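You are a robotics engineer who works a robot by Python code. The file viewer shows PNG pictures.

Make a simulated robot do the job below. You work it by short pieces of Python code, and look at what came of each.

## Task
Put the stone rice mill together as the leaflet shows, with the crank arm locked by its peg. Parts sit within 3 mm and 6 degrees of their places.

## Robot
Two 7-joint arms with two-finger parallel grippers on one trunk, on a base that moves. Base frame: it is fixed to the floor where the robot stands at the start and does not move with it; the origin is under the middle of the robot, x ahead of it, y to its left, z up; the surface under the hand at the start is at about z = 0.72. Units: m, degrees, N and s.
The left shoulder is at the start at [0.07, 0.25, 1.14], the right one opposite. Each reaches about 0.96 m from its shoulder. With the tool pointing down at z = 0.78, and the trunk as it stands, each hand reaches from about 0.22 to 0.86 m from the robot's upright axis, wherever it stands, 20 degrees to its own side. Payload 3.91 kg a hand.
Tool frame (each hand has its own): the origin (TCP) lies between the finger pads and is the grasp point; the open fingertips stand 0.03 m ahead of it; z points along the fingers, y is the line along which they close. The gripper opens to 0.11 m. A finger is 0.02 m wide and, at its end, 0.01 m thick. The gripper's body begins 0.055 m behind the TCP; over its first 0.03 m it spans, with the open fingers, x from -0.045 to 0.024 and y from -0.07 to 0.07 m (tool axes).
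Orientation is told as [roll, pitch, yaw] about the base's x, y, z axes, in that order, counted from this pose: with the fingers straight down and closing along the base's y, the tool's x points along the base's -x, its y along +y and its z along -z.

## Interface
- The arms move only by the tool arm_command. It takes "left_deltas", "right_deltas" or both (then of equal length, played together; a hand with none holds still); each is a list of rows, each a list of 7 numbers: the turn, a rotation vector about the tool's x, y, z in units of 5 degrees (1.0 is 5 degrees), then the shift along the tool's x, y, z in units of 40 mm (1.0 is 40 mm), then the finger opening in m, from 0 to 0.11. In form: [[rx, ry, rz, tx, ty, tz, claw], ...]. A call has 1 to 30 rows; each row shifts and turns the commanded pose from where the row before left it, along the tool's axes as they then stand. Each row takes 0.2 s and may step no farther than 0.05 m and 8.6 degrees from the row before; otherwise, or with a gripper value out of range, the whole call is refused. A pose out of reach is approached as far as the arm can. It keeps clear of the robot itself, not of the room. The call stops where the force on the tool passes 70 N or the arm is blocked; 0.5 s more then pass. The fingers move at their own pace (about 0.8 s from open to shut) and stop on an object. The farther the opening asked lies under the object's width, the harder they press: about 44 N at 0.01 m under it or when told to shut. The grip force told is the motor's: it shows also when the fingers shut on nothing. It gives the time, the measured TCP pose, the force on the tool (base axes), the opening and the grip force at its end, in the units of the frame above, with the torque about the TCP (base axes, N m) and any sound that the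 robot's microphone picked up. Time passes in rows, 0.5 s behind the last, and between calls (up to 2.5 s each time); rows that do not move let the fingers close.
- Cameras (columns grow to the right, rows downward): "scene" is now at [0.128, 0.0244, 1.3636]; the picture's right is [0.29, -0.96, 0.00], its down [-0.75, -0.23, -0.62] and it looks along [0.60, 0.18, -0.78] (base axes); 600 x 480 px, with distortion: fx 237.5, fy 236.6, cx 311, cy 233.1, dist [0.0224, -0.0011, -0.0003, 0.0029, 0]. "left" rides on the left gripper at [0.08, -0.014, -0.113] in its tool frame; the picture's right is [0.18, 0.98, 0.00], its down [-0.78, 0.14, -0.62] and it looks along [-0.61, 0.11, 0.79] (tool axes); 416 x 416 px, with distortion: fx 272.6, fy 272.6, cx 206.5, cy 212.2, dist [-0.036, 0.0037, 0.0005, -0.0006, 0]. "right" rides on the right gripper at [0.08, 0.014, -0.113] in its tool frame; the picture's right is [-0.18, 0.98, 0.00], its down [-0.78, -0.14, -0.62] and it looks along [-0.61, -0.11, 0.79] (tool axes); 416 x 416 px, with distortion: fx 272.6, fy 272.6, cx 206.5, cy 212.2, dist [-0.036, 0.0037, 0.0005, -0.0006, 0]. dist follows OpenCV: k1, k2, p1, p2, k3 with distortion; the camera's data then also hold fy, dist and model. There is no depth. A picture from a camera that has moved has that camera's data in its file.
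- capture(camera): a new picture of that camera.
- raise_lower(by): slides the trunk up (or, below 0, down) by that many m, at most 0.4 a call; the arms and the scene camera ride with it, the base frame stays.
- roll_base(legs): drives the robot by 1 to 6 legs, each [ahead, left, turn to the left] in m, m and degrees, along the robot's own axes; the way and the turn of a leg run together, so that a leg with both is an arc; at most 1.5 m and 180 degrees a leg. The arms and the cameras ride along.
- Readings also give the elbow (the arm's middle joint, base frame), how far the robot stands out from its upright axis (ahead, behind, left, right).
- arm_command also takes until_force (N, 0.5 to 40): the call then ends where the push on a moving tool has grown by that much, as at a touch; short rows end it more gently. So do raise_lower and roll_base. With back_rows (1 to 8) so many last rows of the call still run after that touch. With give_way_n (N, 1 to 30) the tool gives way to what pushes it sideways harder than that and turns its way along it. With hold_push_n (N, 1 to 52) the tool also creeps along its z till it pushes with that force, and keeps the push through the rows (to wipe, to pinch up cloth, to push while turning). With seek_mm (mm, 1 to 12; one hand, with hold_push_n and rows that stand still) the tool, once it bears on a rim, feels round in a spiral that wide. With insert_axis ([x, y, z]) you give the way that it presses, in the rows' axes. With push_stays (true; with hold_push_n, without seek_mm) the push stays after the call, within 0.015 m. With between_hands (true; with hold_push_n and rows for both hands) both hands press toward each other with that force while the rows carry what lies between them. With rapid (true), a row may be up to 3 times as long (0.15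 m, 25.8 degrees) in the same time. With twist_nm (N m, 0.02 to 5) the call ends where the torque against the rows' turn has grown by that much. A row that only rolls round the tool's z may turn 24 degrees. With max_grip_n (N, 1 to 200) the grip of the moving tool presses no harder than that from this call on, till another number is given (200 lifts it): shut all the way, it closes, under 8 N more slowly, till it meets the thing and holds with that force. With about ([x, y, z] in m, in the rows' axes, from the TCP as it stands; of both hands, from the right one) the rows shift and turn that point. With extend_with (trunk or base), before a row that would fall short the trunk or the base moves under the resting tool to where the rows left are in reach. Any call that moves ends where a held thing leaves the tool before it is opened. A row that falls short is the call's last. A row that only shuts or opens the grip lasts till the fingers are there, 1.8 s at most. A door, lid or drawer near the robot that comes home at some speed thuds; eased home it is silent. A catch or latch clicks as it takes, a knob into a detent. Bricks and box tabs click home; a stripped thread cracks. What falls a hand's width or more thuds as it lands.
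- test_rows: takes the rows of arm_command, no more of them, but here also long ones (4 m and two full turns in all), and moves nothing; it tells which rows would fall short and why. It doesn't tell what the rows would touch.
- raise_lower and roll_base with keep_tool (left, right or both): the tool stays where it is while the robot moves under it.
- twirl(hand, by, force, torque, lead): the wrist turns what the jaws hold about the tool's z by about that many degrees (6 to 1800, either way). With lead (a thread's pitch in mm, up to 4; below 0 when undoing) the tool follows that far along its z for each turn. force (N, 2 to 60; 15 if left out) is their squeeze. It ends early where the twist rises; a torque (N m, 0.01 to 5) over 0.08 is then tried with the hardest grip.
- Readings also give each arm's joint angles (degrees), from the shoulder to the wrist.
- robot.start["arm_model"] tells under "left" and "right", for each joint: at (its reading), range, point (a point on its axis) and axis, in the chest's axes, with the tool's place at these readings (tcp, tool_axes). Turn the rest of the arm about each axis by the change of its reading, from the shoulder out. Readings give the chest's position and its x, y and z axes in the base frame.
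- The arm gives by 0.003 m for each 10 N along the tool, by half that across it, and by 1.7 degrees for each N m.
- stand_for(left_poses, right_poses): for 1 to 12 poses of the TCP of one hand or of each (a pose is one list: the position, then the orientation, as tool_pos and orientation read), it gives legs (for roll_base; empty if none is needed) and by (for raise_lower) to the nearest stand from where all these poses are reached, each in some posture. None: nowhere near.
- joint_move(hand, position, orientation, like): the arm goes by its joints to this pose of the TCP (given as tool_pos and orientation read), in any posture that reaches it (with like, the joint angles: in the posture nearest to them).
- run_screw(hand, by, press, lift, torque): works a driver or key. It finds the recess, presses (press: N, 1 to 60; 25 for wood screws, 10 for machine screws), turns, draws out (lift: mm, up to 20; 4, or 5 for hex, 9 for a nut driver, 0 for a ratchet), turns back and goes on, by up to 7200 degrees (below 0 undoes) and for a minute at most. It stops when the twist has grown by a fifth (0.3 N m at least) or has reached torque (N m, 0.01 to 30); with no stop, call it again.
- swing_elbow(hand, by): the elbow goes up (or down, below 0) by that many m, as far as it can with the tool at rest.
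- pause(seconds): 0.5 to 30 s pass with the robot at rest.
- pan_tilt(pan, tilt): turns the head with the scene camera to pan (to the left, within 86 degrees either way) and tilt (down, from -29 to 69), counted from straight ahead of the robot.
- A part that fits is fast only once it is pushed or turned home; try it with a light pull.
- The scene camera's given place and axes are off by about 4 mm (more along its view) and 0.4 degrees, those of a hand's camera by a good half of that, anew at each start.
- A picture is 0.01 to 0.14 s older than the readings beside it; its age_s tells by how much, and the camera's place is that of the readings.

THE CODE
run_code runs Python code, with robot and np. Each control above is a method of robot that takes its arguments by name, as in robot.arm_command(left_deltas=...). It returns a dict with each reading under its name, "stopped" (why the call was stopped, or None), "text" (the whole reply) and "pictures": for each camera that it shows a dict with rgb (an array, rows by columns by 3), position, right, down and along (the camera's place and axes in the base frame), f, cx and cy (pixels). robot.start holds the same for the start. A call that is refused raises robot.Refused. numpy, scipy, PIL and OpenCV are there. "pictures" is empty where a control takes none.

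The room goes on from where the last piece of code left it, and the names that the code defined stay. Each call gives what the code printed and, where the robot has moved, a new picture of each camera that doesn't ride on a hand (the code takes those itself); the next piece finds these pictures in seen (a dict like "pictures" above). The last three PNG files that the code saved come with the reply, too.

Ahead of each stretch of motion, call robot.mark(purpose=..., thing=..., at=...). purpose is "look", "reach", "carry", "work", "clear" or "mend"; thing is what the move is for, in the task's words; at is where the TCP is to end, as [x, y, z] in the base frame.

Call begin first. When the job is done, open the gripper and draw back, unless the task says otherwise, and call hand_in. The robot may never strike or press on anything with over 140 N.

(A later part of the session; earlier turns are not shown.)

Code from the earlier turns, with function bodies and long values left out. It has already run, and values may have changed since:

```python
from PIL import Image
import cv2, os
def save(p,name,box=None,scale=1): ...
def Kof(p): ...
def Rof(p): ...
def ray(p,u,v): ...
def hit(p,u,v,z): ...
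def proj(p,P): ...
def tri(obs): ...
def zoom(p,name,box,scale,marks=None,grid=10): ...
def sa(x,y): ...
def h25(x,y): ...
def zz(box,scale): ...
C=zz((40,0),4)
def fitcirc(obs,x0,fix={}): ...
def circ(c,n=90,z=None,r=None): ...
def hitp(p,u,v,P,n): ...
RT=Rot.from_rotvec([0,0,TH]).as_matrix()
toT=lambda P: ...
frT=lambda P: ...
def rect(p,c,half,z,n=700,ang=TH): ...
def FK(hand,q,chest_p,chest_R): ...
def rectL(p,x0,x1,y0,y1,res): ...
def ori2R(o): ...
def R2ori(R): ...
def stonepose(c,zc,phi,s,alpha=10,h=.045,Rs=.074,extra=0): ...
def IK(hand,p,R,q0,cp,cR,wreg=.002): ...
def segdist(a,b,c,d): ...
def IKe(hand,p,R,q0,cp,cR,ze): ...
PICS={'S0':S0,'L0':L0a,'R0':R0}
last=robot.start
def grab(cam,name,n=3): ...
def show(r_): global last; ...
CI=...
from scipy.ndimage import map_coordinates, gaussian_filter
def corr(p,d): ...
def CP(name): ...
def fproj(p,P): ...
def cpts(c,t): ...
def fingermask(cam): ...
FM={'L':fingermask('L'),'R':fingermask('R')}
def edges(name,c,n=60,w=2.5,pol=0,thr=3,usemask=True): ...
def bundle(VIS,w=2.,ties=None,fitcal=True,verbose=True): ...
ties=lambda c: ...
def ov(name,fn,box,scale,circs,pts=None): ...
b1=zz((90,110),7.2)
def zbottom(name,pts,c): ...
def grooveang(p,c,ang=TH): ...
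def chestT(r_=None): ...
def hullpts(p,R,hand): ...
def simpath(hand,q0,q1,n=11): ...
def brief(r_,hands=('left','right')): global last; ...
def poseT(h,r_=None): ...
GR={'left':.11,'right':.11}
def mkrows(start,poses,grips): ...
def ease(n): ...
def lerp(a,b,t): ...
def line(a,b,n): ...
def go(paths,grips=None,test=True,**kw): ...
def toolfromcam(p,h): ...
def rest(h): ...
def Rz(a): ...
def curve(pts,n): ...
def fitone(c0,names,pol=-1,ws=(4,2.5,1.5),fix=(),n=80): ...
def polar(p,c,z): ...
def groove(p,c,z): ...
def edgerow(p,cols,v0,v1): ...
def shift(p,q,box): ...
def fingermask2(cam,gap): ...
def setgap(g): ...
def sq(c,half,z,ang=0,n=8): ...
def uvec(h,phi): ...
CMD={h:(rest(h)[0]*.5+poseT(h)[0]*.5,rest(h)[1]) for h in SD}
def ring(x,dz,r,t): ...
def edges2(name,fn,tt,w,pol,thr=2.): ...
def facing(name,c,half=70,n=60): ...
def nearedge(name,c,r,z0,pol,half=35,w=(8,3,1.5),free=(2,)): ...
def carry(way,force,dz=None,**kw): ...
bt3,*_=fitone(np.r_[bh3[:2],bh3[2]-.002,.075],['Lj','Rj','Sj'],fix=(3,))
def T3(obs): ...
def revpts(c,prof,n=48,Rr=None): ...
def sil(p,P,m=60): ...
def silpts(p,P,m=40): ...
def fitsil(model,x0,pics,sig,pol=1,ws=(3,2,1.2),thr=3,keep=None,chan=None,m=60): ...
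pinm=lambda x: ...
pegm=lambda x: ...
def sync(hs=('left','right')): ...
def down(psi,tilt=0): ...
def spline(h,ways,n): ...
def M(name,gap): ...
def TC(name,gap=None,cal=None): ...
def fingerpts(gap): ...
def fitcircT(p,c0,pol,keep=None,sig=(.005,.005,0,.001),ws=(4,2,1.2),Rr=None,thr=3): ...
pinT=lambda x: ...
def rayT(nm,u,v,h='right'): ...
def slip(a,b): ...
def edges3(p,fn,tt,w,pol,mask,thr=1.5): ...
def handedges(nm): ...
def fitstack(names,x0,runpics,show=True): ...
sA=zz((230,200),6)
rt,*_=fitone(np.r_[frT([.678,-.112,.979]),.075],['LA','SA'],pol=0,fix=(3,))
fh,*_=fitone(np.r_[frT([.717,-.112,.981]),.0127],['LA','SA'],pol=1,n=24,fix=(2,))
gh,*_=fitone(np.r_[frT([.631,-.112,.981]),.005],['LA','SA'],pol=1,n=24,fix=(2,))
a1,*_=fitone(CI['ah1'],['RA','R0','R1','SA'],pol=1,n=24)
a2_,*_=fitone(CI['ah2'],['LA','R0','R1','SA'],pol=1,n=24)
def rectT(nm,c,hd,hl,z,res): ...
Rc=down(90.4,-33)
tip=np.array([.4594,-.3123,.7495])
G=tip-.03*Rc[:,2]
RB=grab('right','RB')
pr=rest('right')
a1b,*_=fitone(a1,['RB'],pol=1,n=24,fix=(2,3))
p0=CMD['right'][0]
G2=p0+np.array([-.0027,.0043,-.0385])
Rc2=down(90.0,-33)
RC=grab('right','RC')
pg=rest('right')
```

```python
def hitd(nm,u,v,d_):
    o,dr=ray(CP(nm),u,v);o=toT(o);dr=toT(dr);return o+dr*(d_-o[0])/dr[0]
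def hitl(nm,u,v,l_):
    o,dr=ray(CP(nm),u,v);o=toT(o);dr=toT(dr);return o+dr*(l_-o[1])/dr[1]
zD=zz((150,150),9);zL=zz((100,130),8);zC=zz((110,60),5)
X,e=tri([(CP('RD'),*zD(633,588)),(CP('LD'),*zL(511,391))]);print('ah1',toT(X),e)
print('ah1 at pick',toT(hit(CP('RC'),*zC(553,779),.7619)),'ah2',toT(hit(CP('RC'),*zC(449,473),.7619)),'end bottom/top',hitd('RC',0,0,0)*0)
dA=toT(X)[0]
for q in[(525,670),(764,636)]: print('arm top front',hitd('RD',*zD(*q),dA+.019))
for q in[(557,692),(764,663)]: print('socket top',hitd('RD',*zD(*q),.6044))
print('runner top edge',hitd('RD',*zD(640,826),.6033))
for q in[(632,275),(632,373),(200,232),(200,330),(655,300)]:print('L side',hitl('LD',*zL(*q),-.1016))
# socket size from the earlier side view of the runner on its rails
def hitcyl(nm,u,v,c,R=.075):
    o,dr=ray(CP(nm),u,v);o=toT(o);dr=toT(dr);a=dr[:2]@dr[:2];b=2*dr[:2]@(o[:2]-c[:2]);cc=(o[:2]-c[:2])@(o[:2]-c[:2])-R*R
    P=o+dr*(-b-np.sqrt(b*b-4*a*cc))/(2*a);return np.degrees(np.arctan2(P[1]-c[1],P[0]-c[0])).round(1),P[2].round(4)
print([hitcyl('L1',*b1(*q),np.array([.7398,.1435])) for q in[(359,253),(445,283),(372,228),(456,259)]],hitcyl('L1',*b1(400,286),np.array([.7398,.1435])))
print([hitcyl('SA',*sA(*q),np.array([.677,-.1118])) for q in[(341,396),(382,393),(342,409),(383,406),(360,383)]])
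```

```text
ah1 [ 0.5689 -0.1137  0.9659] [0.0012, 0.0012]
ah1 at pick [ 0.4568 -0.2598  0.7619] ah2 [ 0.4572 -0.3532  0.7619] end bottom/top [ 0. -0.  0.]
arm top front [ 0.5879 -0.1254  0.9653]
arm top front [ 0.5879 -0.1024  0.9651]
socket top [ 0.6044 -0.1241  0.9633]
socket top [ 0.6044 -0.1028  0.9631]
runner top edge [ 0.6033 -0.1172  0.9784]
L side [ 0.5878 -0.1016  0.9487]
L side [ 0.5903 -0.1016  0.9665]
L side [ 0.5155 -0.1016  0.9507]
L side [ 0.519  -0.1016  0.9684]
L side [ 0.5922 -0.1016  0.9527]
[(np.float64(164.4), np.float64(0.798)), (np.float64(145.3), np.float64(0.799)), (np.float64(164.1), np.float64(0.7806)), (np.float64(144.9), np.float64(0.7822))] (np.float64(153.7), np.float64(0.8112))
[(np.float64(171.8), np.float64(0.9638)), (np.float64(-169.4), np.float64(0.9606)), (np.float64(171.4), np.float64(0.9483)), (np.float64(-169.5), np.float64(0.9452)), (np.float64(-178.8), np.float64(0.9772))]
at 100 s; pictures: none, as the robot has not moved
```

```python
def coledge(p,u,v0,v1,ch=None):
    g=gaussian_filter(p['rgb'].astype(float)@np.array(ch if ch is not None else [1/3]*3),.6)[:,u];d=np.abs(np.gradient(g));k=v0+d[v0:v1].argmax();a,b,c=d[k-1:k+2];return k+.5*(a-c)/(a-2*b+c)
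P=CP('LD');out=[]
for u in range(130,178,4):
    vb=coledge(P,u,int(155+(u-130)*.11),int(163+(u-130)*.11));vt=coledge(P,u,int(168+(u-130)*.11),int(175+(u-130)*.11))
    a=hitl('LD',u,vb,-.1016);l_=-.1016-(.588-a[0])*np.tan(np.radians(.7));out.append([*hitl('LD',u,vb,l_)[[0,2]],*hitl('LD',u,vt,l_)[[0,2]]])
out=np.array(out);print(out);print('slope deg',np.degrees(np.polyfit(out[:,0],out[:,1],1)[0]),np.degrees(np.polyfit(out[:,2],out[:,3],1)[0]))
ov('LD','a.png',(100,60,320,240),6,[rt,bt3,gh,fh])
```

```text
[[0.5223 0.9486 0.5258 0.967 ]
 [0.5277 0.9488 0.5311 0.967 ]
 [0.533  0.9485 0.5364 0.9669]
 [0.5384 0.9487 0.5417 0.9671]
 [0.5439 0.9488 0.547  0.967 ]
 [0.5493 0.9488 0.5524 0.9671]
 [0.5547 0.9488 0.5577 0.967 ]
 [0.56   0.9487 0.563  0.967 ]
 [0.5654 0.9487 0.5688 0.9704]
 [0.5708 0.9485 0.5743 0.9712]
 [0.5762 0.9486 0.5789 0.9669]
 [0.5816 0.9485 0.5842 0.9669]]
slope deg -0.14387451795648315 1.6807281257169548
at 100 s; pictures: a.png
```

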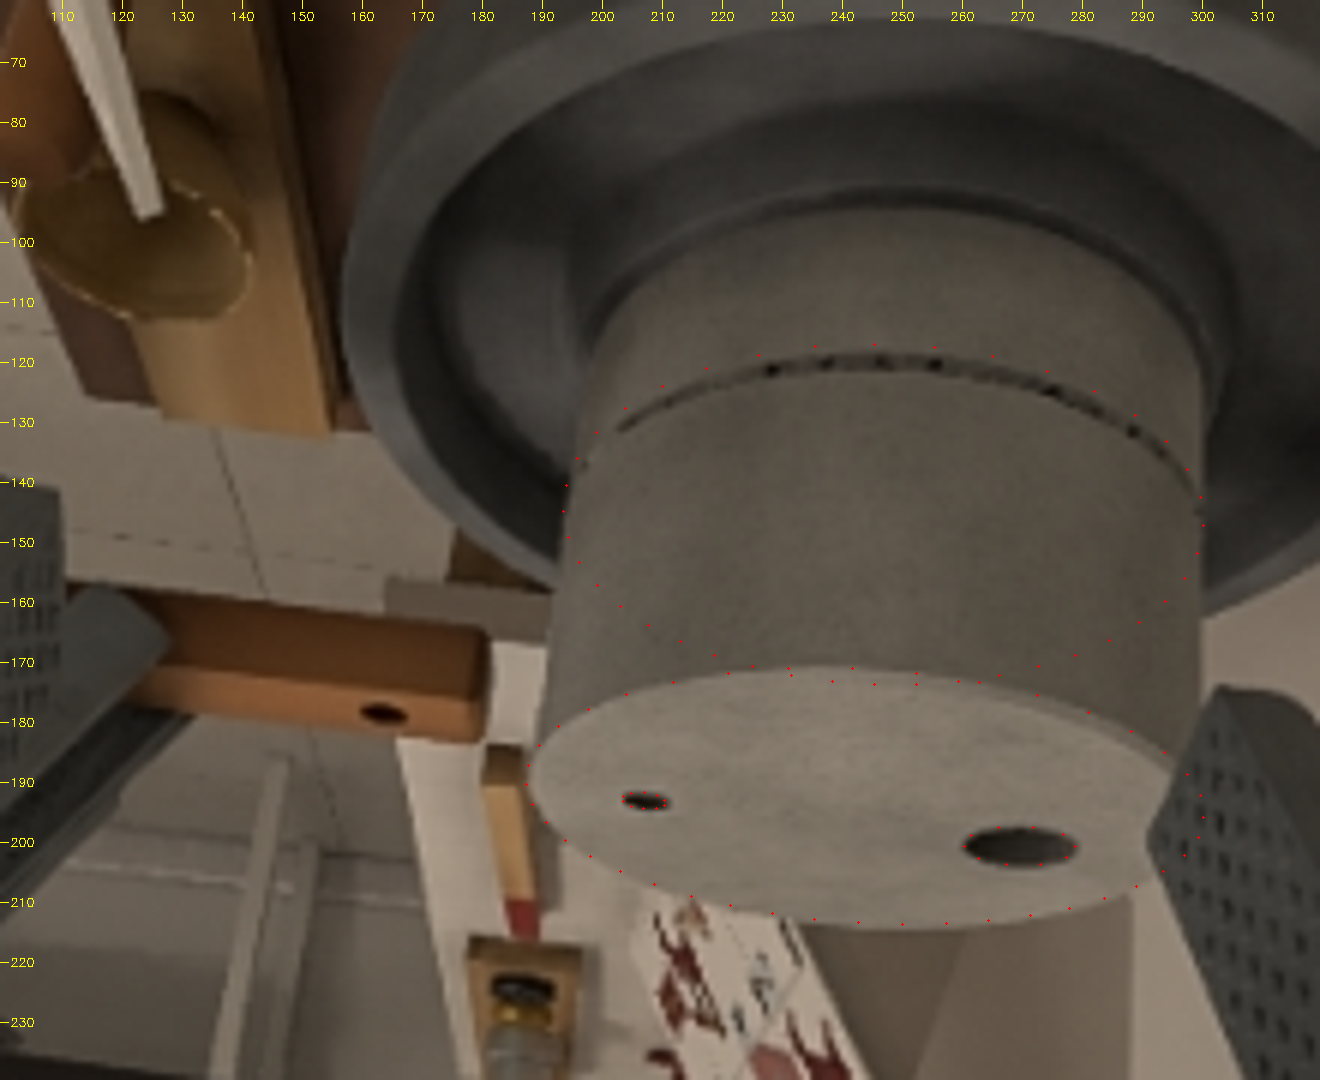

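```python
p0,R_=CMD['right'];e_=np.array([np.cos(np.radians(.6)),np.sin(np.radians(.6)),0]);p1=p0+[0,.0019,-.0023]
pb=rest('right')[0]
robot.mark(purpose='carry',thing='crank arm',at=list(frT(p1+e_*.0615)))
go({'right':[(p1+e_*s_,R_) for s_ in np.r_[.003,np.arange(.008,.069,.005)]]},until_force=8)
print('went',rest('right')[0]-pb,R2ori(rest('right')[1]))
RE=grab('right','RE');LE=grab('left','LE');SE=grab('scene','SE')
zoom(RE,'a.png',(130,110,300,260),7);ov('LE','b.png',(100,130,300,230),7,[gh,fh]);zoom(SE,'c.png',(255,220,325,300),12)
```

```text
t 101.3 stopped: stopped in row 6 (right hand): the force on the tool changed by as much as was asked; the commanded pose now lies on the row's line, as far along as the tool got
["right joints allow a turn about the tool's z of: [110.0, -310.0]", "stopped in row 6 (right hand): the force on the tool changed by as much as was asked; the commanded pose now lies on the row's line, as far along as the tool got"]
right pT [ 0.5108 -0.1121  0.9763] oriT [ -0.3 -33.4   0.9] F_T [-0.5  0.  -0.4] M_T [ 0.06 -0.02  0.03] gap 0.0236 44.7
   q [19.0, 14.1, -62.3, 100.4, -6.2, -80.9, 63.0] elb [ 0.229 -0.44   1.114] leaflet clr 0.286 chest z 1.482
    right meas-cmd mm [-54.4  -0.9  -1.1] rot [-0.25 -0.4   0.34]
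went [ 0.016   0.0018 -0.0027] [ -0.202  -33.3079   0.8526]
at 101 s; pictures: scene, a.png, b.png, c.png
```

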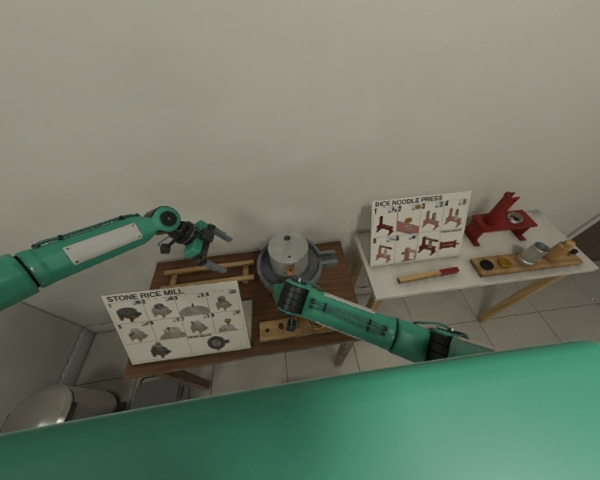

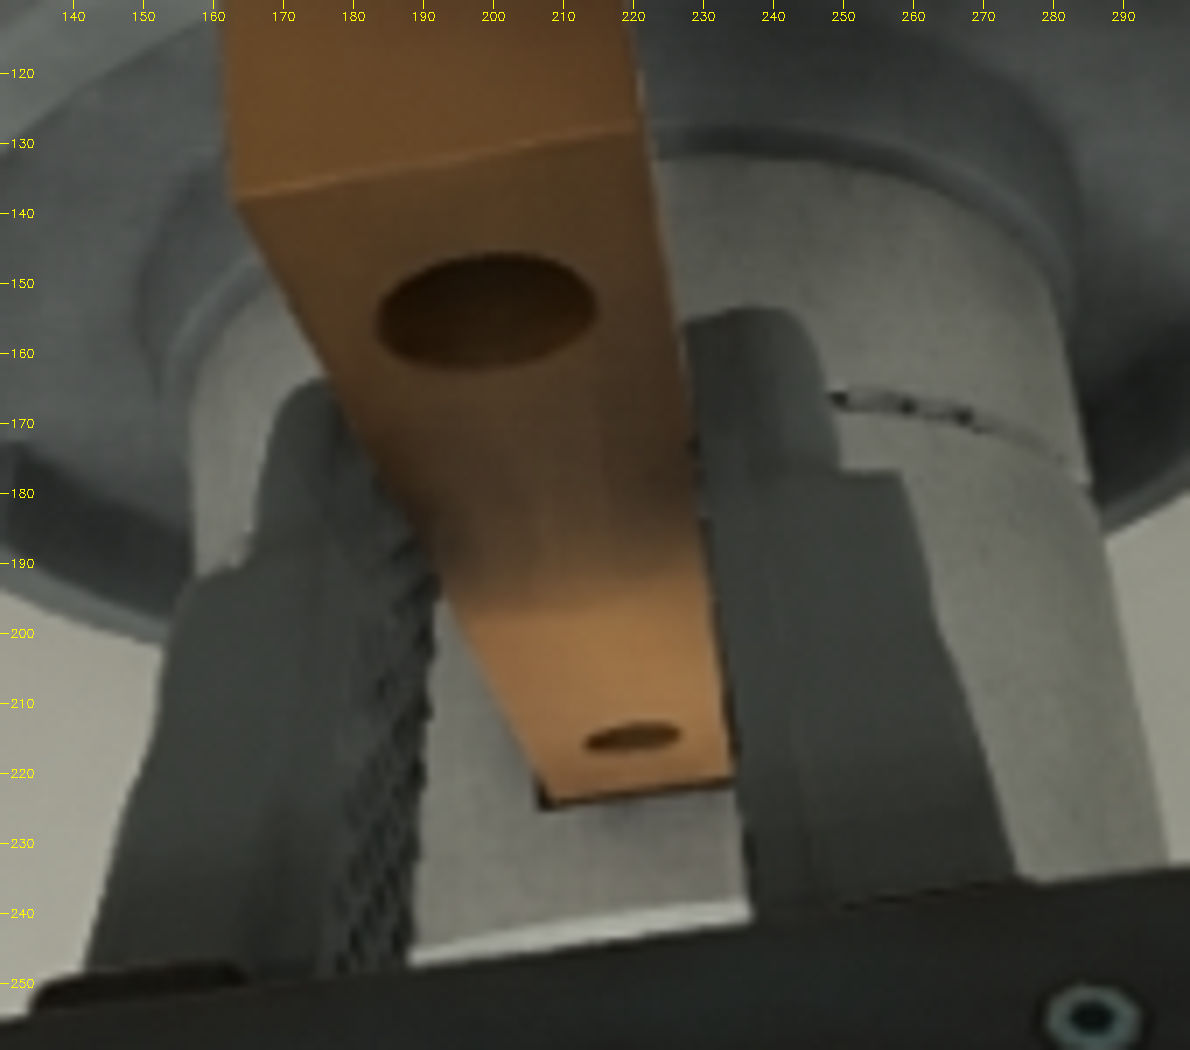

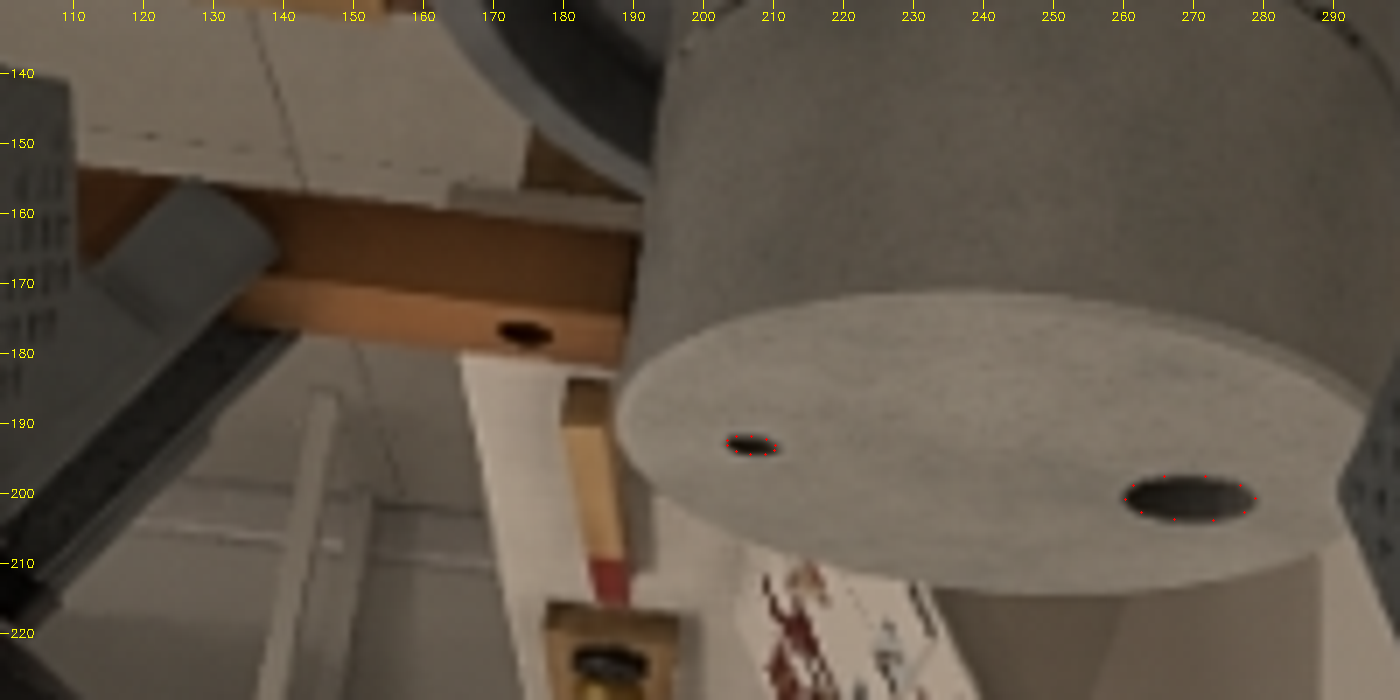

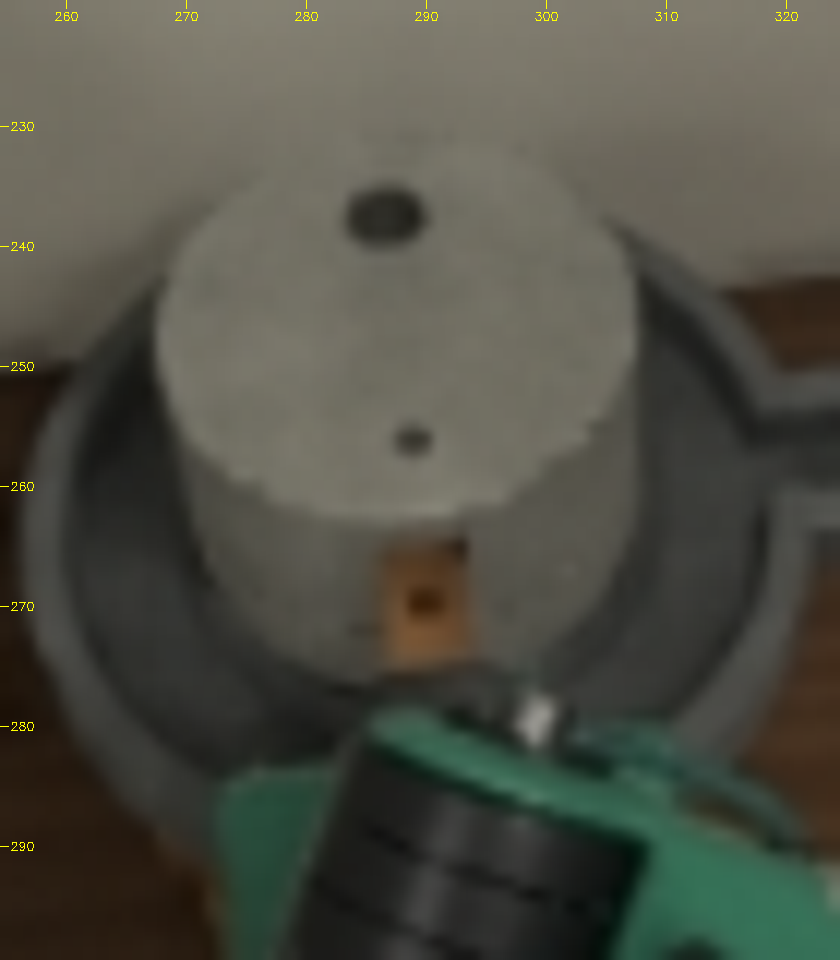

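```python
p0,R_=CMD['right'];p1=p0+[0,-.0011,.0004]
robot.mark(purpose='work',thing='crank arm',at=list(frT(p1+e_*.0455)))
go({'right':[(p1+e_*s_,R_) for s_ in np.r_[0,.003,np.arange(.007,.054,.005)]]},until_force=14)
print('went',rest('right')[0]-pb,R2ori(rest('right')[1]))
RF=grab('right','RF');LF=grab('left','LF');SF=grab('scene','SF')
zoom(RF,'a.png',(130,110,300,260),7);ov('LF','b.png',(100,130,300,230),7,[gh,fh]);zoom(SF,'c.png',(255,220,325,300),12)
```

```text
t 104.1 stopped: None
["right joints allow a turn about the tool's z of: [100.0, -300.0]"]
right pT [ 0.5581 -0.113   0.9777] oriT [ -0.3 -33.3   0.8] F_T [-11.6  -0.6   3.1] M_T [-0.   -0.05 -0.09] gap 0.0236 44.4
   q [22.9, 12.1, -59.6, 93.9, -2.7, -77.9, 60.0] elb [ 0.252 -0.428  1.123] leaflet clr 0.266 chest z 1.481
    right meas-cmd mm [-4.7 -0.3  1. ] rot [-0.   0.1 -0.1]
went [ 0.0625  0.0005 -0.0011] [ -0.1949 -33.1554   0.7286]
at 104 s; pictures: scene, a.png, b.png, c.png
```

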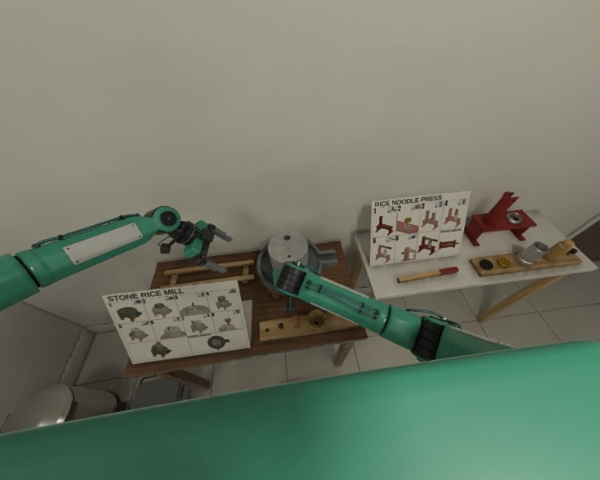

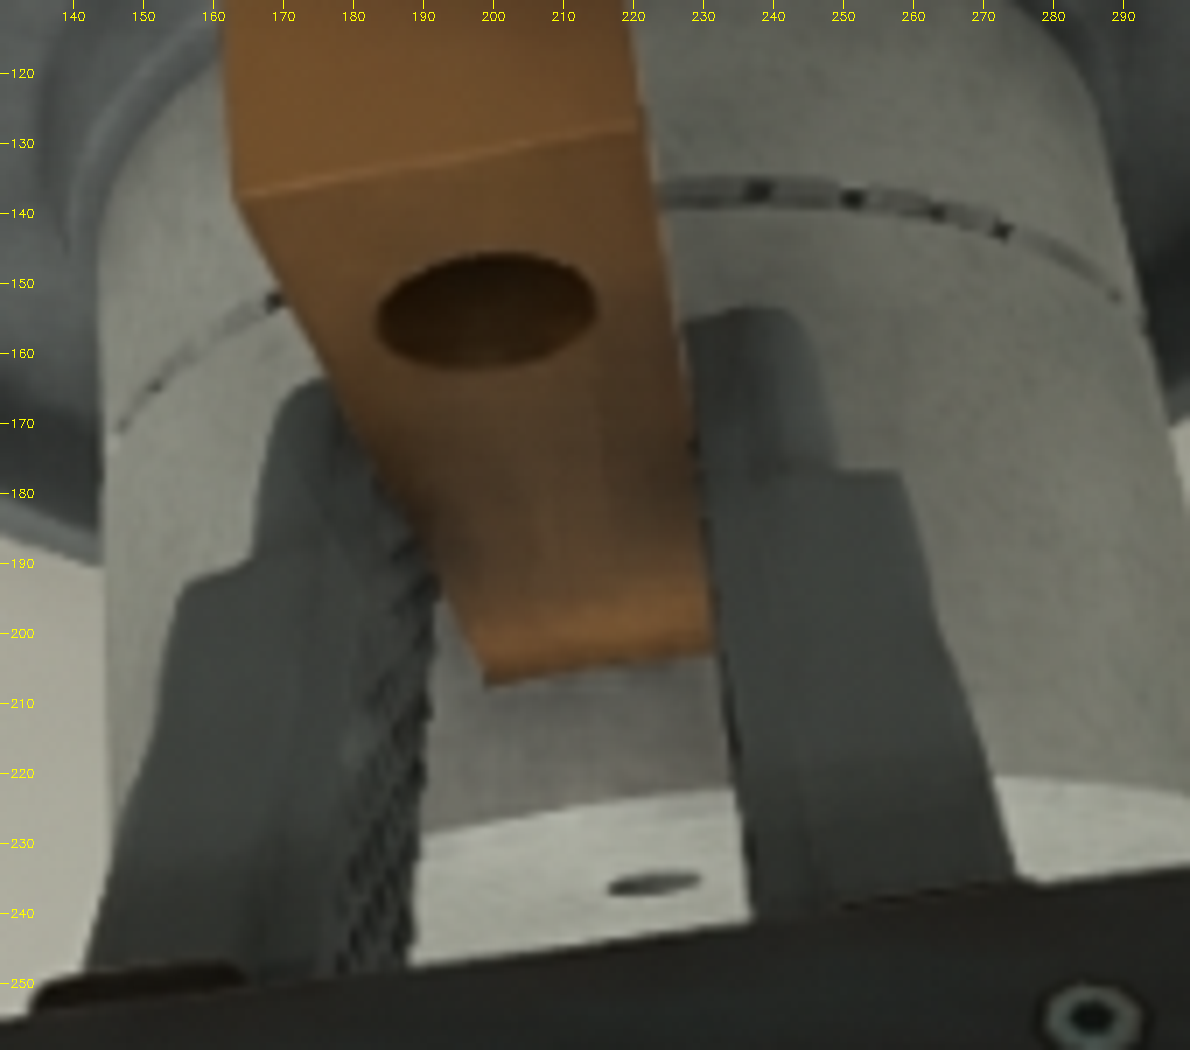

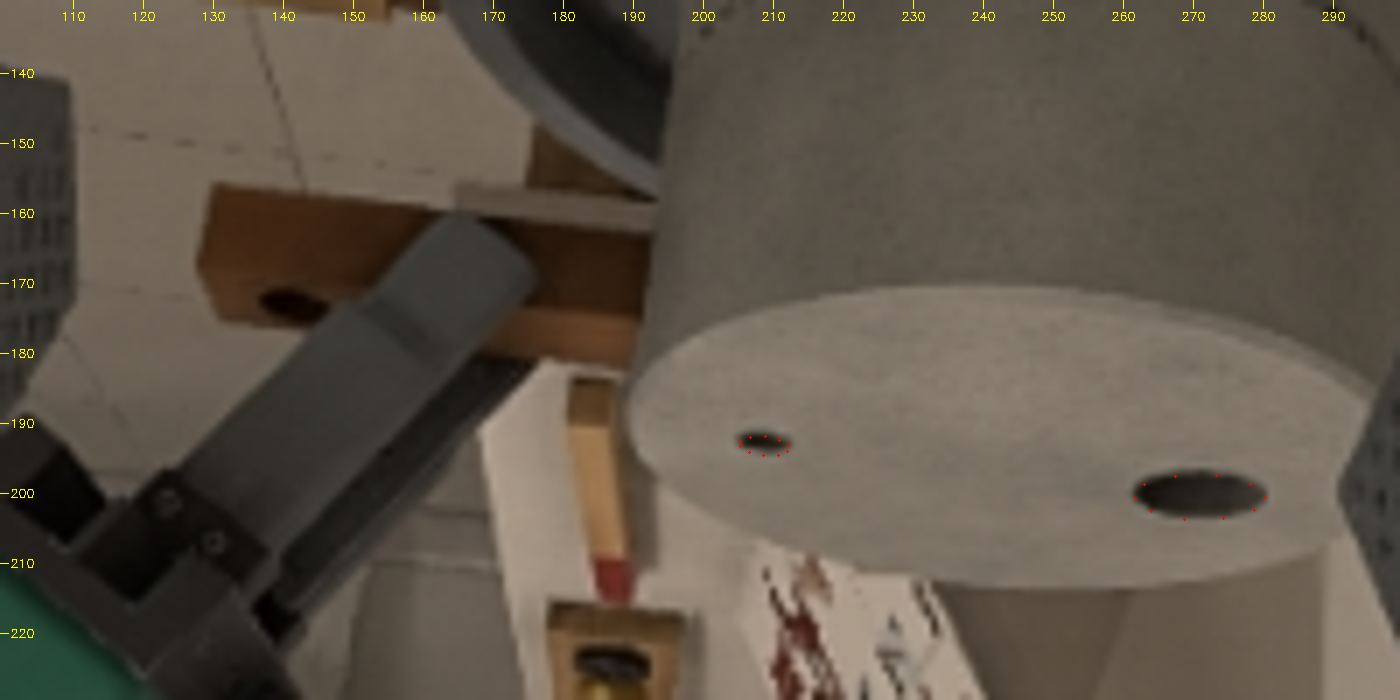

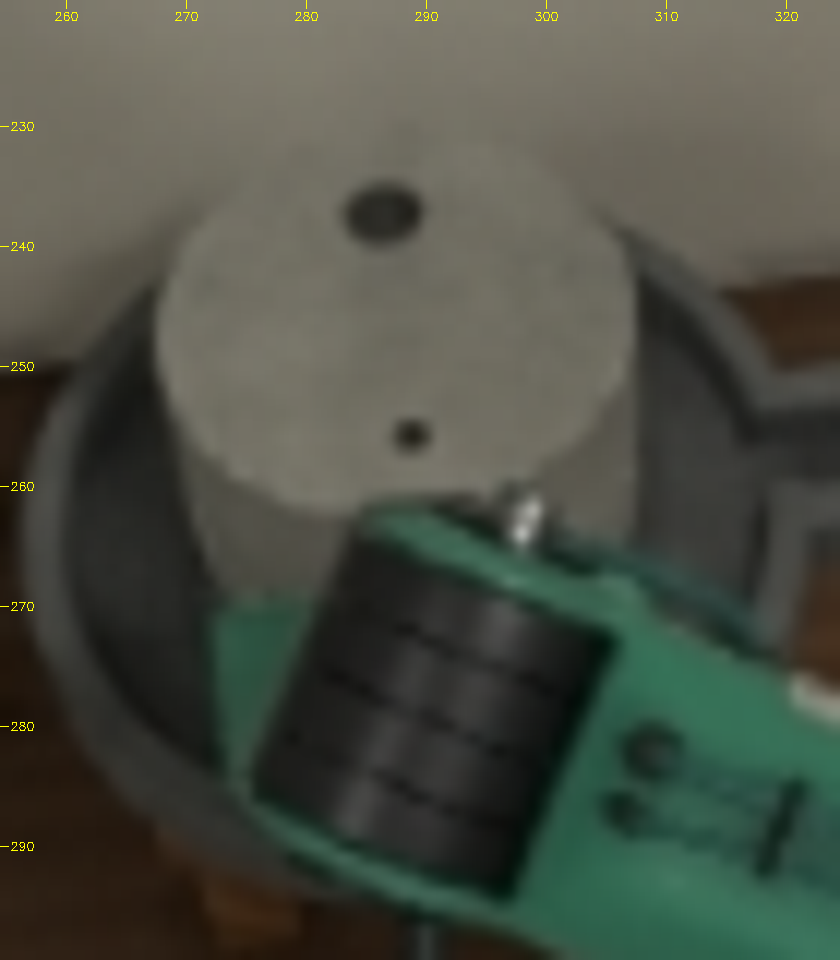

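```python
zF=zz((100,130),7)
g2,*_=fitone(gh,['LF'],pol=1,n=24,fix=(2,3));print('peg hole',toT(g2[:3]))
f2_,*_=fitone(fh,['LF'],pol=1,n=24,fix=(2,3));print('feed hole',toT(f2_[:3]))
print('ah2',hitl('LF',*zF(290,303),-.1138),'outer end',hitl('LF',*zF(197,265),-.1020),hitl('LF',*zF(213,184),-.1020))
print('ah2 to outer end at pick',toT(hit(CP('RC'),*zC(449,473),.7619))-toT(hit(CP('RC'),*zC(410,363),.7619)),'ah1 to ah2',toT(hit(CP('RC'),*zC(553,779),.7619))-toT(hit(CP('RC'),*zC(449,473),.7619)))
print('arm slip in hand',shift(RC,RF,(178,140,220,168)))
# same check in the hand's own picture
Rt_=rest('right');ah1T=ori2R(PICS['RC']['read']['right_orientation']).T@RT@(toT(hit(CP('RC'),*zC(553,779),.7619))-toolfromcam(PICS['RC'],'right')[0])
pw,Rw=toolfromcam(PICS['RF'],'right');print('ah1 now',pw+Rw@ah1T,'peg hole by this camera',toT(hit(CP('RF'),*zz((130,110),7)(654,884),.9805)))
```

```text
peg hole [ 0.6302 -0.1102  0.981 ]
Traceback (most recent call last):
  File "code67", line 4, in <module>
    f2_,*_=fitone(fh,['LF'],pol=1,n=24,fix=(2,3));print('feed hole',toT(f2_[:3]))
           ~~~~~~^^^^^^^^^^^^^^^^^^^^^^^^^^^^^^^^
  File "code22", line 12, in fitone
    s=least_squares(res,c[idx],loss='cauchy',f_scale=.4,x_scale=.001);c[idx]=s.x
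  File "code22", line 11, in res
    return np.concatenate([((fproj(P[nm],cpts(cc,e[:,0]))-e[:,1:3])*e[:,3:5]).sum(1) for nm,e in E.items() if len(e)])
           ~~~~~~~~~~~~~~^^^^^^^^^^^^^^^^^^^^^^^^^^^^^^^^^^^^^^^^^^^^^^^^^^^^^^^^^^^^^^^^^^^^^^^^^^^^^^^^^^^^^^^^^^^^^
ValueError: need at least one array to concatenate
at 104 s; pictures: none, as the robot has not moved
```

```python
FM['L']=fingermask2('L',.11)
f2_,*_=fitone(fh,['LF'],pol=1,n=24,fix=(2,3));print('feed hole',toT(f2_[:3]))
print('ah2',hitl('LF',*zF(290,303),-.1118),'outer end',hitl('LF',*zF(197,265),-.1000),hitl('LF',*zF(213,184),-.1000))
print('ah2 to outer end at pick',toT(hit(CP('RC'),*zC(449,473),.7619))-toT(hit(CP('RC'),*zC(410,363),.7619)),'ah1 to ah2',toT(hit(CP('RC'),*zC(553,779),.7619))-toT(hit(CP('RC'),*zC(449,473),.7619)))
print('arm slip in hand',shift(RC,RF,(178,140,220,168)))
pc,Rc_=toolfromcam(PICS['RC'],'right');ah1T=Rc_.T@(toT(hit(CP('RC'),*zC(553,779),.7619))-pc);ah2T=Rc_.T@(toT(hit(CP('RC'),*zC(449,473),.7619))-pc)
pw,Rw=toolfromcam(PICS['RF'],'right');print('ah1 now',pw+Rw@ah1T,'ah2 now',pw+Rw@ah2T,'peg hole by this camera',toT(hit(CP('RF'),*zz((130,110),7)(654,884),.9805)))
```

```text
feed hole [ 0.7158 -0.1099  0.981 ]
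ah2 [ 0.5354 -0.1118  0.9635] outer end [ 0.5196 -0.1     0.9633] [ 0.5193 -0.1     0.946 ]
ah2 to outer end at pick [-0.0002  0.0173  0.    ] ah1 to ah2 [-0.0004  0.0934  0.    ]
arm slip in hand (np.float64(-0.12), np.float64(-0.23), 0.92)
ah1 now [ 0.6277 -0.1125  0.9652] ah2 now [ 0.5343 -0.1136  0.9652] peg hole by this camera [ 0.6323 -0.1125  0.9805]
at 104 s; pictures: none, as the robot has not moved
```

```python
p0,R_=CMD['right']
robot.mark(purpose='work',thing='crank arm',at=list(frT(rest('right')[0])))
go({'right':[(p0+e_*.002,R_),(p0+e_*.0035,R_)]})
RG=grab('right','RG');LG=grab('left','LG')
print('stone in right picture',shift(RF,RG,(228,128,290,150)),'arm end in left',shift(LF,LG,(122,150,146,180)),'stone in left',shift(LF,LG,(198,180,285,210)))
```

```text
t 104.5 stopped: None
["right joints allow a turn about the tool's z of: [100.0, -300.0]"]
right pT [ 0.5608 -0.1139  0.978 ] oriT [ -0.2 -32.9   0.6] F_T [-13.7  -0.6   3.9] M_T [-0.01  0.12 -0.1 ] gap 0.0236 43.9
   q [23.1, 11.9, -59.4, 93.5, -2.4, -78.0, 59.8] elb [ 0.253 -0.427  1.123] leaflet clr 0.265 chest z 1.481
    right meas-cmd mm [-5.5 -1.2  1.3] rot [ 0.08  0.5  -0.25]
stone in right picture (np.float64(-0.33), np.float64(0.36), 0.77) arm end in left (np.float64(0.91), np.float64(0.06), 0.98) stone in left (np.float64(0.8), np.float64(0.31), 0.94)
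at 105 s; pictures: scene
```

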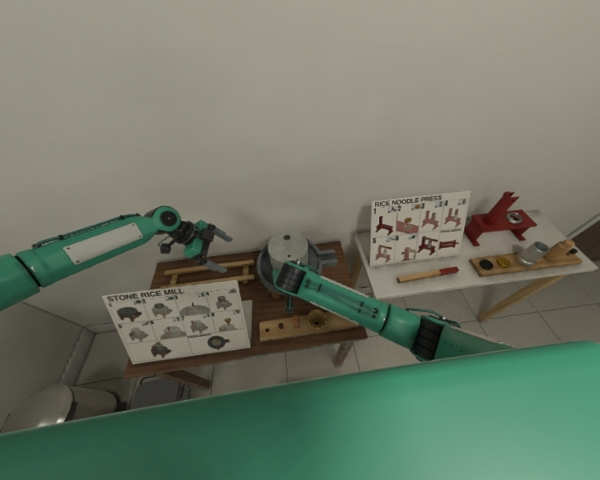

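```python
print('bed in left',shift(LE,LG,(205,60,300,110)),'runner',shift(LE,LG,(198,180,285,210)))
p0,R_=CMD['right'];pm=p0-e_*.005;Rp_=down(0,-10)
PEG=np.array([.4572,-.0500,.7735])
tipP=np.r_[PEG[:2],.7648];GP=tipP-.03*Rp_[:,2]
first=[(pm,R_),(pm,R_),(pm+[-.002,0,.004],R_)]
c_=CMD['right'];CMD['right']=first[-1]
sp=spline('right',[(pm+[-.022,0,.035],R_),([.47,-.105,1.015],down(0,-28)),([.435,-.065,.94],down(0,-17)),(GP+[-.003,0,.045],Rp_)],15);CMD['right']=c_
robot.mark(purpose='clear',thing='crank arm',at=list(frT(pm+[-.022,0,.035])))
robot.mark(purpose='reach',thing='locking peg',at=list(frT(GP)))
go({'right':first+sp[1:]},{'right':[0,.05,.05]+[.05]*6+[.045,.04]})
RH=grab('right','RH');LH=grab('left','LH');SH=grab('scene','SH');pr=rest('right');print(pr[0],R2ori(pr[1]))
pegm=lambda x:frT(revpts(np.r_[x[0],x[1],0],[(x[3],x[4]),(x[2]-.0015,x[4]),(x[2],x[4]-.0015)]))
xg2,*_=fitsil(pegm,[*PEG[:2],.7735,.760,.009],[M('RH',.04)],[.005,.005,.0007,.002,.001],ws=(6,3,1.5));print('peg',xg2,_)
zoom(CP('RH'),'a.png',(90,40,330,260),5,silpts(CP('RH'),pegm(xg2)));ov('LH','b.png',(100,130,300,230),7,[gh,fh]);zoom(SH,'c.png',(255,220,325,300),12)
```

```text
bed in left (np.float64(0.47), np.float64(-0.68), 0.84) runner (np.float64(2.6), np.float64(-0.27), 0.93)
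t 108.6 stopped: None
["right joints allow a turn about the tool's z of: [80.0, -280.0]"]
right pT [ 0.4511 -0.0491  0.8396] oriT [ 0.1 -9.9 -0.3] F_T [ 0.7 -0.1  0.5] M_T [ 0.   -0.02  0.  ] gap 0.0402 0.1
   q [16.6, 1.9, -61.4, 75.0, 7.0, -76.5, 59.6] elb [ 0.217 -0.354  1.1  ] leaflet clr 0.192 chest z 1.48
    right meas-cmd mm [2.1 0.9 0.3] rot [ 0.1   0.1  -0.28]
[ 0.4511 -0.0494  0.84  ] [ 0.1673 -9.8428 -0.3342]
peg [ 0.4586 -0.0508  0.7737  0.7587  0.0098] [[52], 0.13297306378880408]
at 109 s; pictures: scene, a.png, b.png, c.png
```

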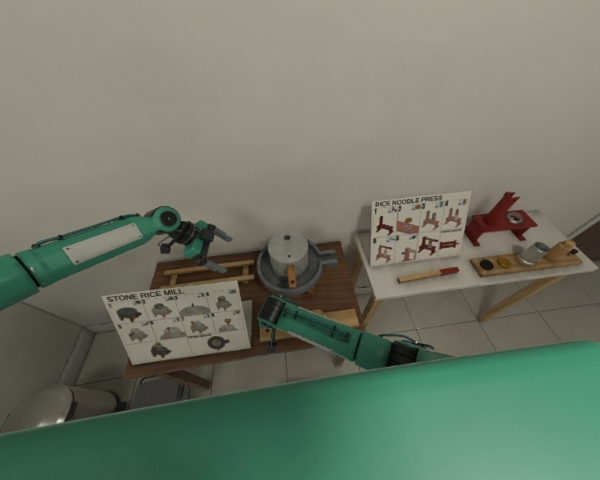

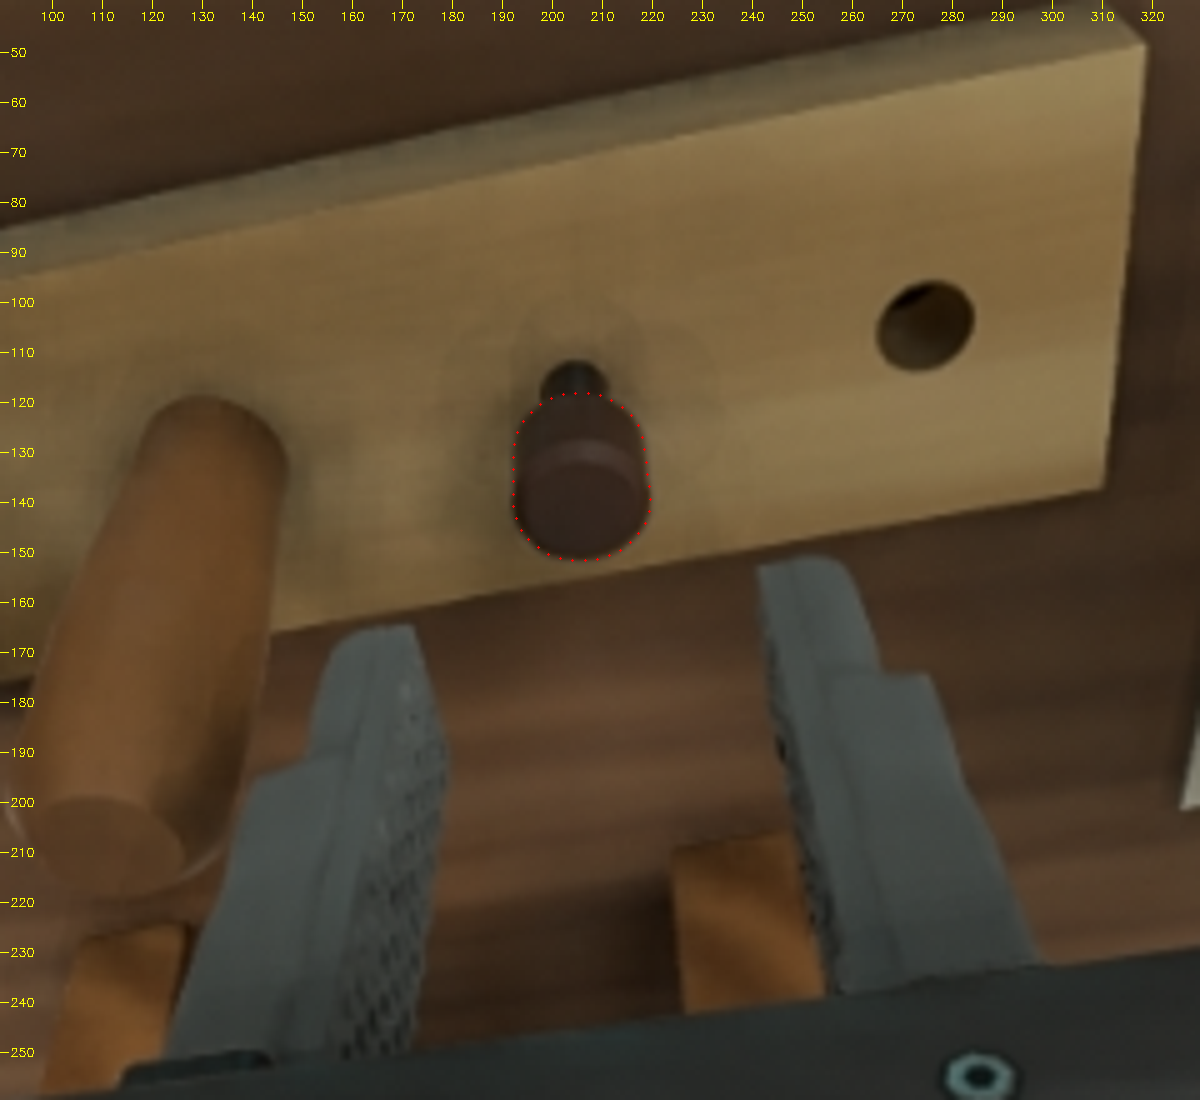

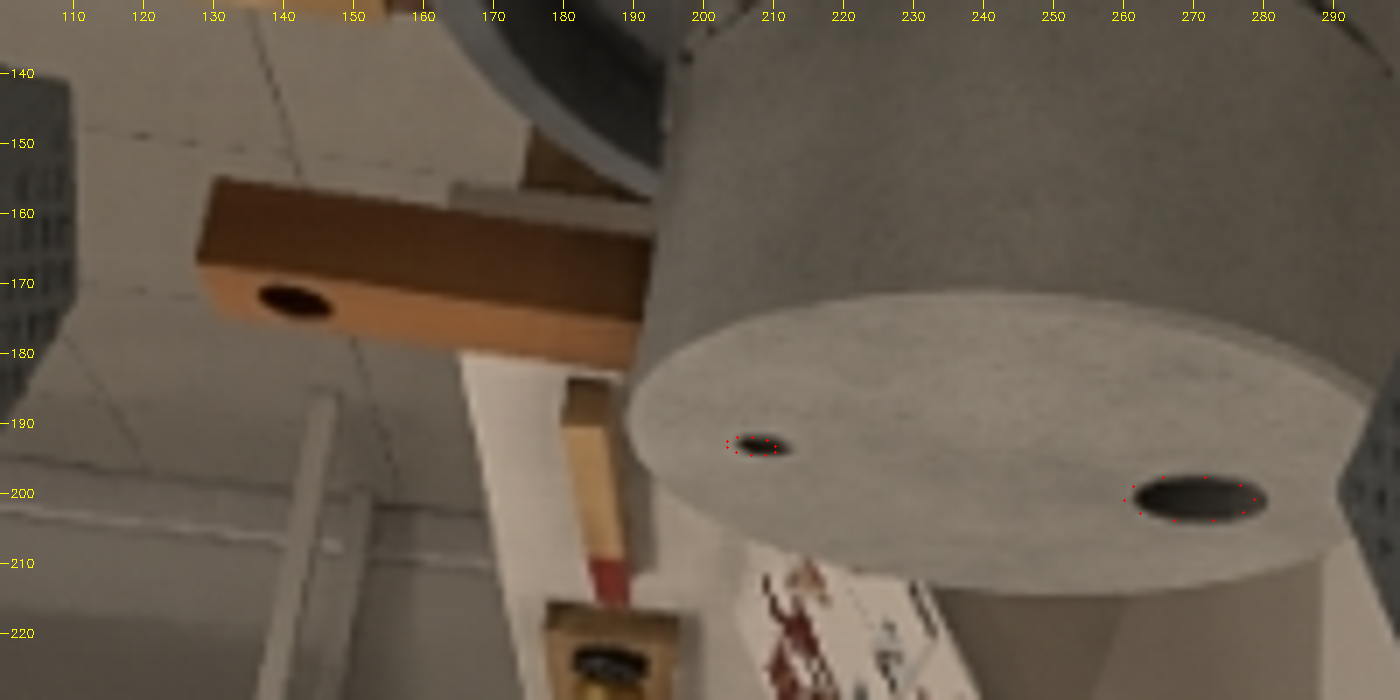

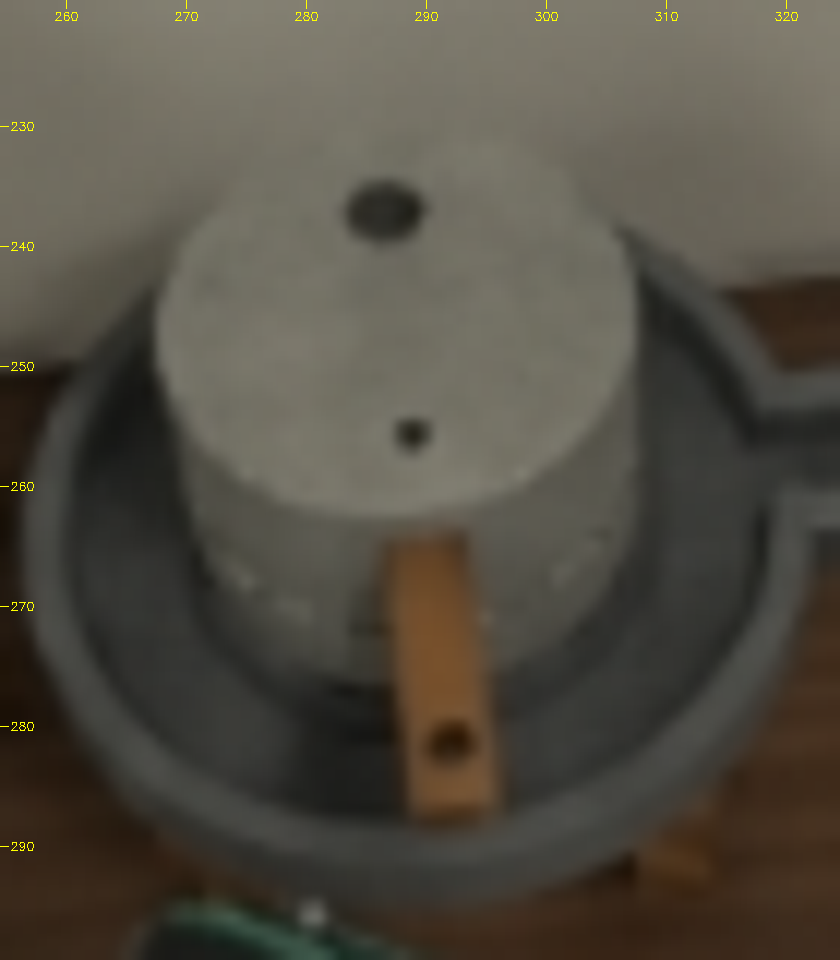

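```python
grab('right','RI');grab('scene','SI');grab('left','LI')
zoom(PICS['RI'],'a.png',(0,0,416,416),2.4,grid=20)
zoom(PICS['SI'],'b.png',(150,40,500,330),3,grid=20)
zoom(PICS['LI'],'c.png',(0,0,416,416),2.4,grid=20)
print(list(PICS)); print(CMD, GR); print(last['text'])
```

```text
['S0', 'L0', 'R0', 'L1', 'R1', 'S1', 'L2', 'R2', 'S2', 'L3', 'R3', 'S3', 'L4', 'R4', 'L5', 'R5', 'L6', 'R6', 'L7', 'R7', 'L8', 'R8', 'S8', 'L9', 'R9', 'La', 'Ra', 'Lb', 'Rb', 'Lc', 'Rc', 'Ld', 'Rd', 'Le', 'Re', 'Se', 'Lf', 'Rf', 'Lg', 'Rg', 'Sg', 'Lh', 'Rh', 'Sh', 'Li', 'Ri', 'Lj', 'Rj', 'Sj', 'Rk', 'Lk', 'Rl', 'Rm', 'Sm', 'Rn', 'Ro', 'Lp', 'Rp', 'Sp', 'Lq', 'Rq', 'Lr', 'Rr', 'Ls', 'Rs', 'Lt', 'Rt', 'Lu', 'Ru', 'Lv', 'Rv', 'Sv', 'Lw', 'Rw', 'Lx', 'Rx', 'Ly', 'Ry', 'Sy', 'Lz', 'Rz', 'LA', 'RA', 'SA', 'RB', 'RC', 'RD', 'LD', 'SD', 'RE', 'LE', 'SE', 'RF', 'LF', 'SF', 'RG', 'LG', 'RH', 'LH', 'SH', 'RI', 'SI', 'LI']
{'left': (array([0.6226, 0.1023, 1.071 ]), array([[ 0.0648,  0.9969, -0.0437],
       [ 0.8184, -0.0782, -0.5693],
       [-0.571 ,  0.0011, -0.821 ]])), 'right': (array([ 0.449 , -0.05  ,  0.8393]), array([[-0.9848,  0.    ,  0.1736],
       [-0.    ,  1.    ,  0.    ],
       [-0.1736, -0.    , -0.9848]]))} {'left': 0.11, 'right': 0.04}
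time: 108.6
left_tool_pos: [0.5723, 0.2633, 1.0701]
left_orientation: [0.1, -34.8, -79.4]
left_ft_force: [0.4, -0.9, -0.2]
left_moment: [-0.01, 0.01, -0.02]
left_finger_gap: 0.1101
left_finger_force: 0.1
left_joint angles: [63.7, 47.9, -88.7, 85.6, 107.7, -53.7, -70.4]
left_elbow: [0.2269, 0.5007, 1.3546]
right_tool_pos: [0.4482, 0.0709, 0.8396]
right_orientation: [0.1, -9.9, 14.9]
right_ft_force: [0.7, 0.1, 0.5]
right_moment: [0.01, -0.02, 0.0]
right_finger_gap: 0.0402
right_finger_force: 0.1
right_joint angles: [16.6, 1.9, -61.4, 75.0, 7.0, -76.5, 59.6]
right_elbow: [0.3011, -0.2861, 1.0988]
right joints allow a turn about the tool's z of: [80.0, -280.0]
trunk travel left (down, up): [-0.916, 0.024]
robot x, y, heading: [0.0497, -0.0995, 14.8]
stands out: [0.671, 0.29, 0.609, 0.324]
chest position: [0.0552, -0.0949, 1.4804]
chest axes: [[0.9665, 0.2567, -0.0033], [-0.2567, 0.9665, -0.0014], [0.0029, 0.0022, 1.0]]
head pan, tilt: [-8.0, 51.3]
at 109 s; pictures: a.png, b.png, c.png
```

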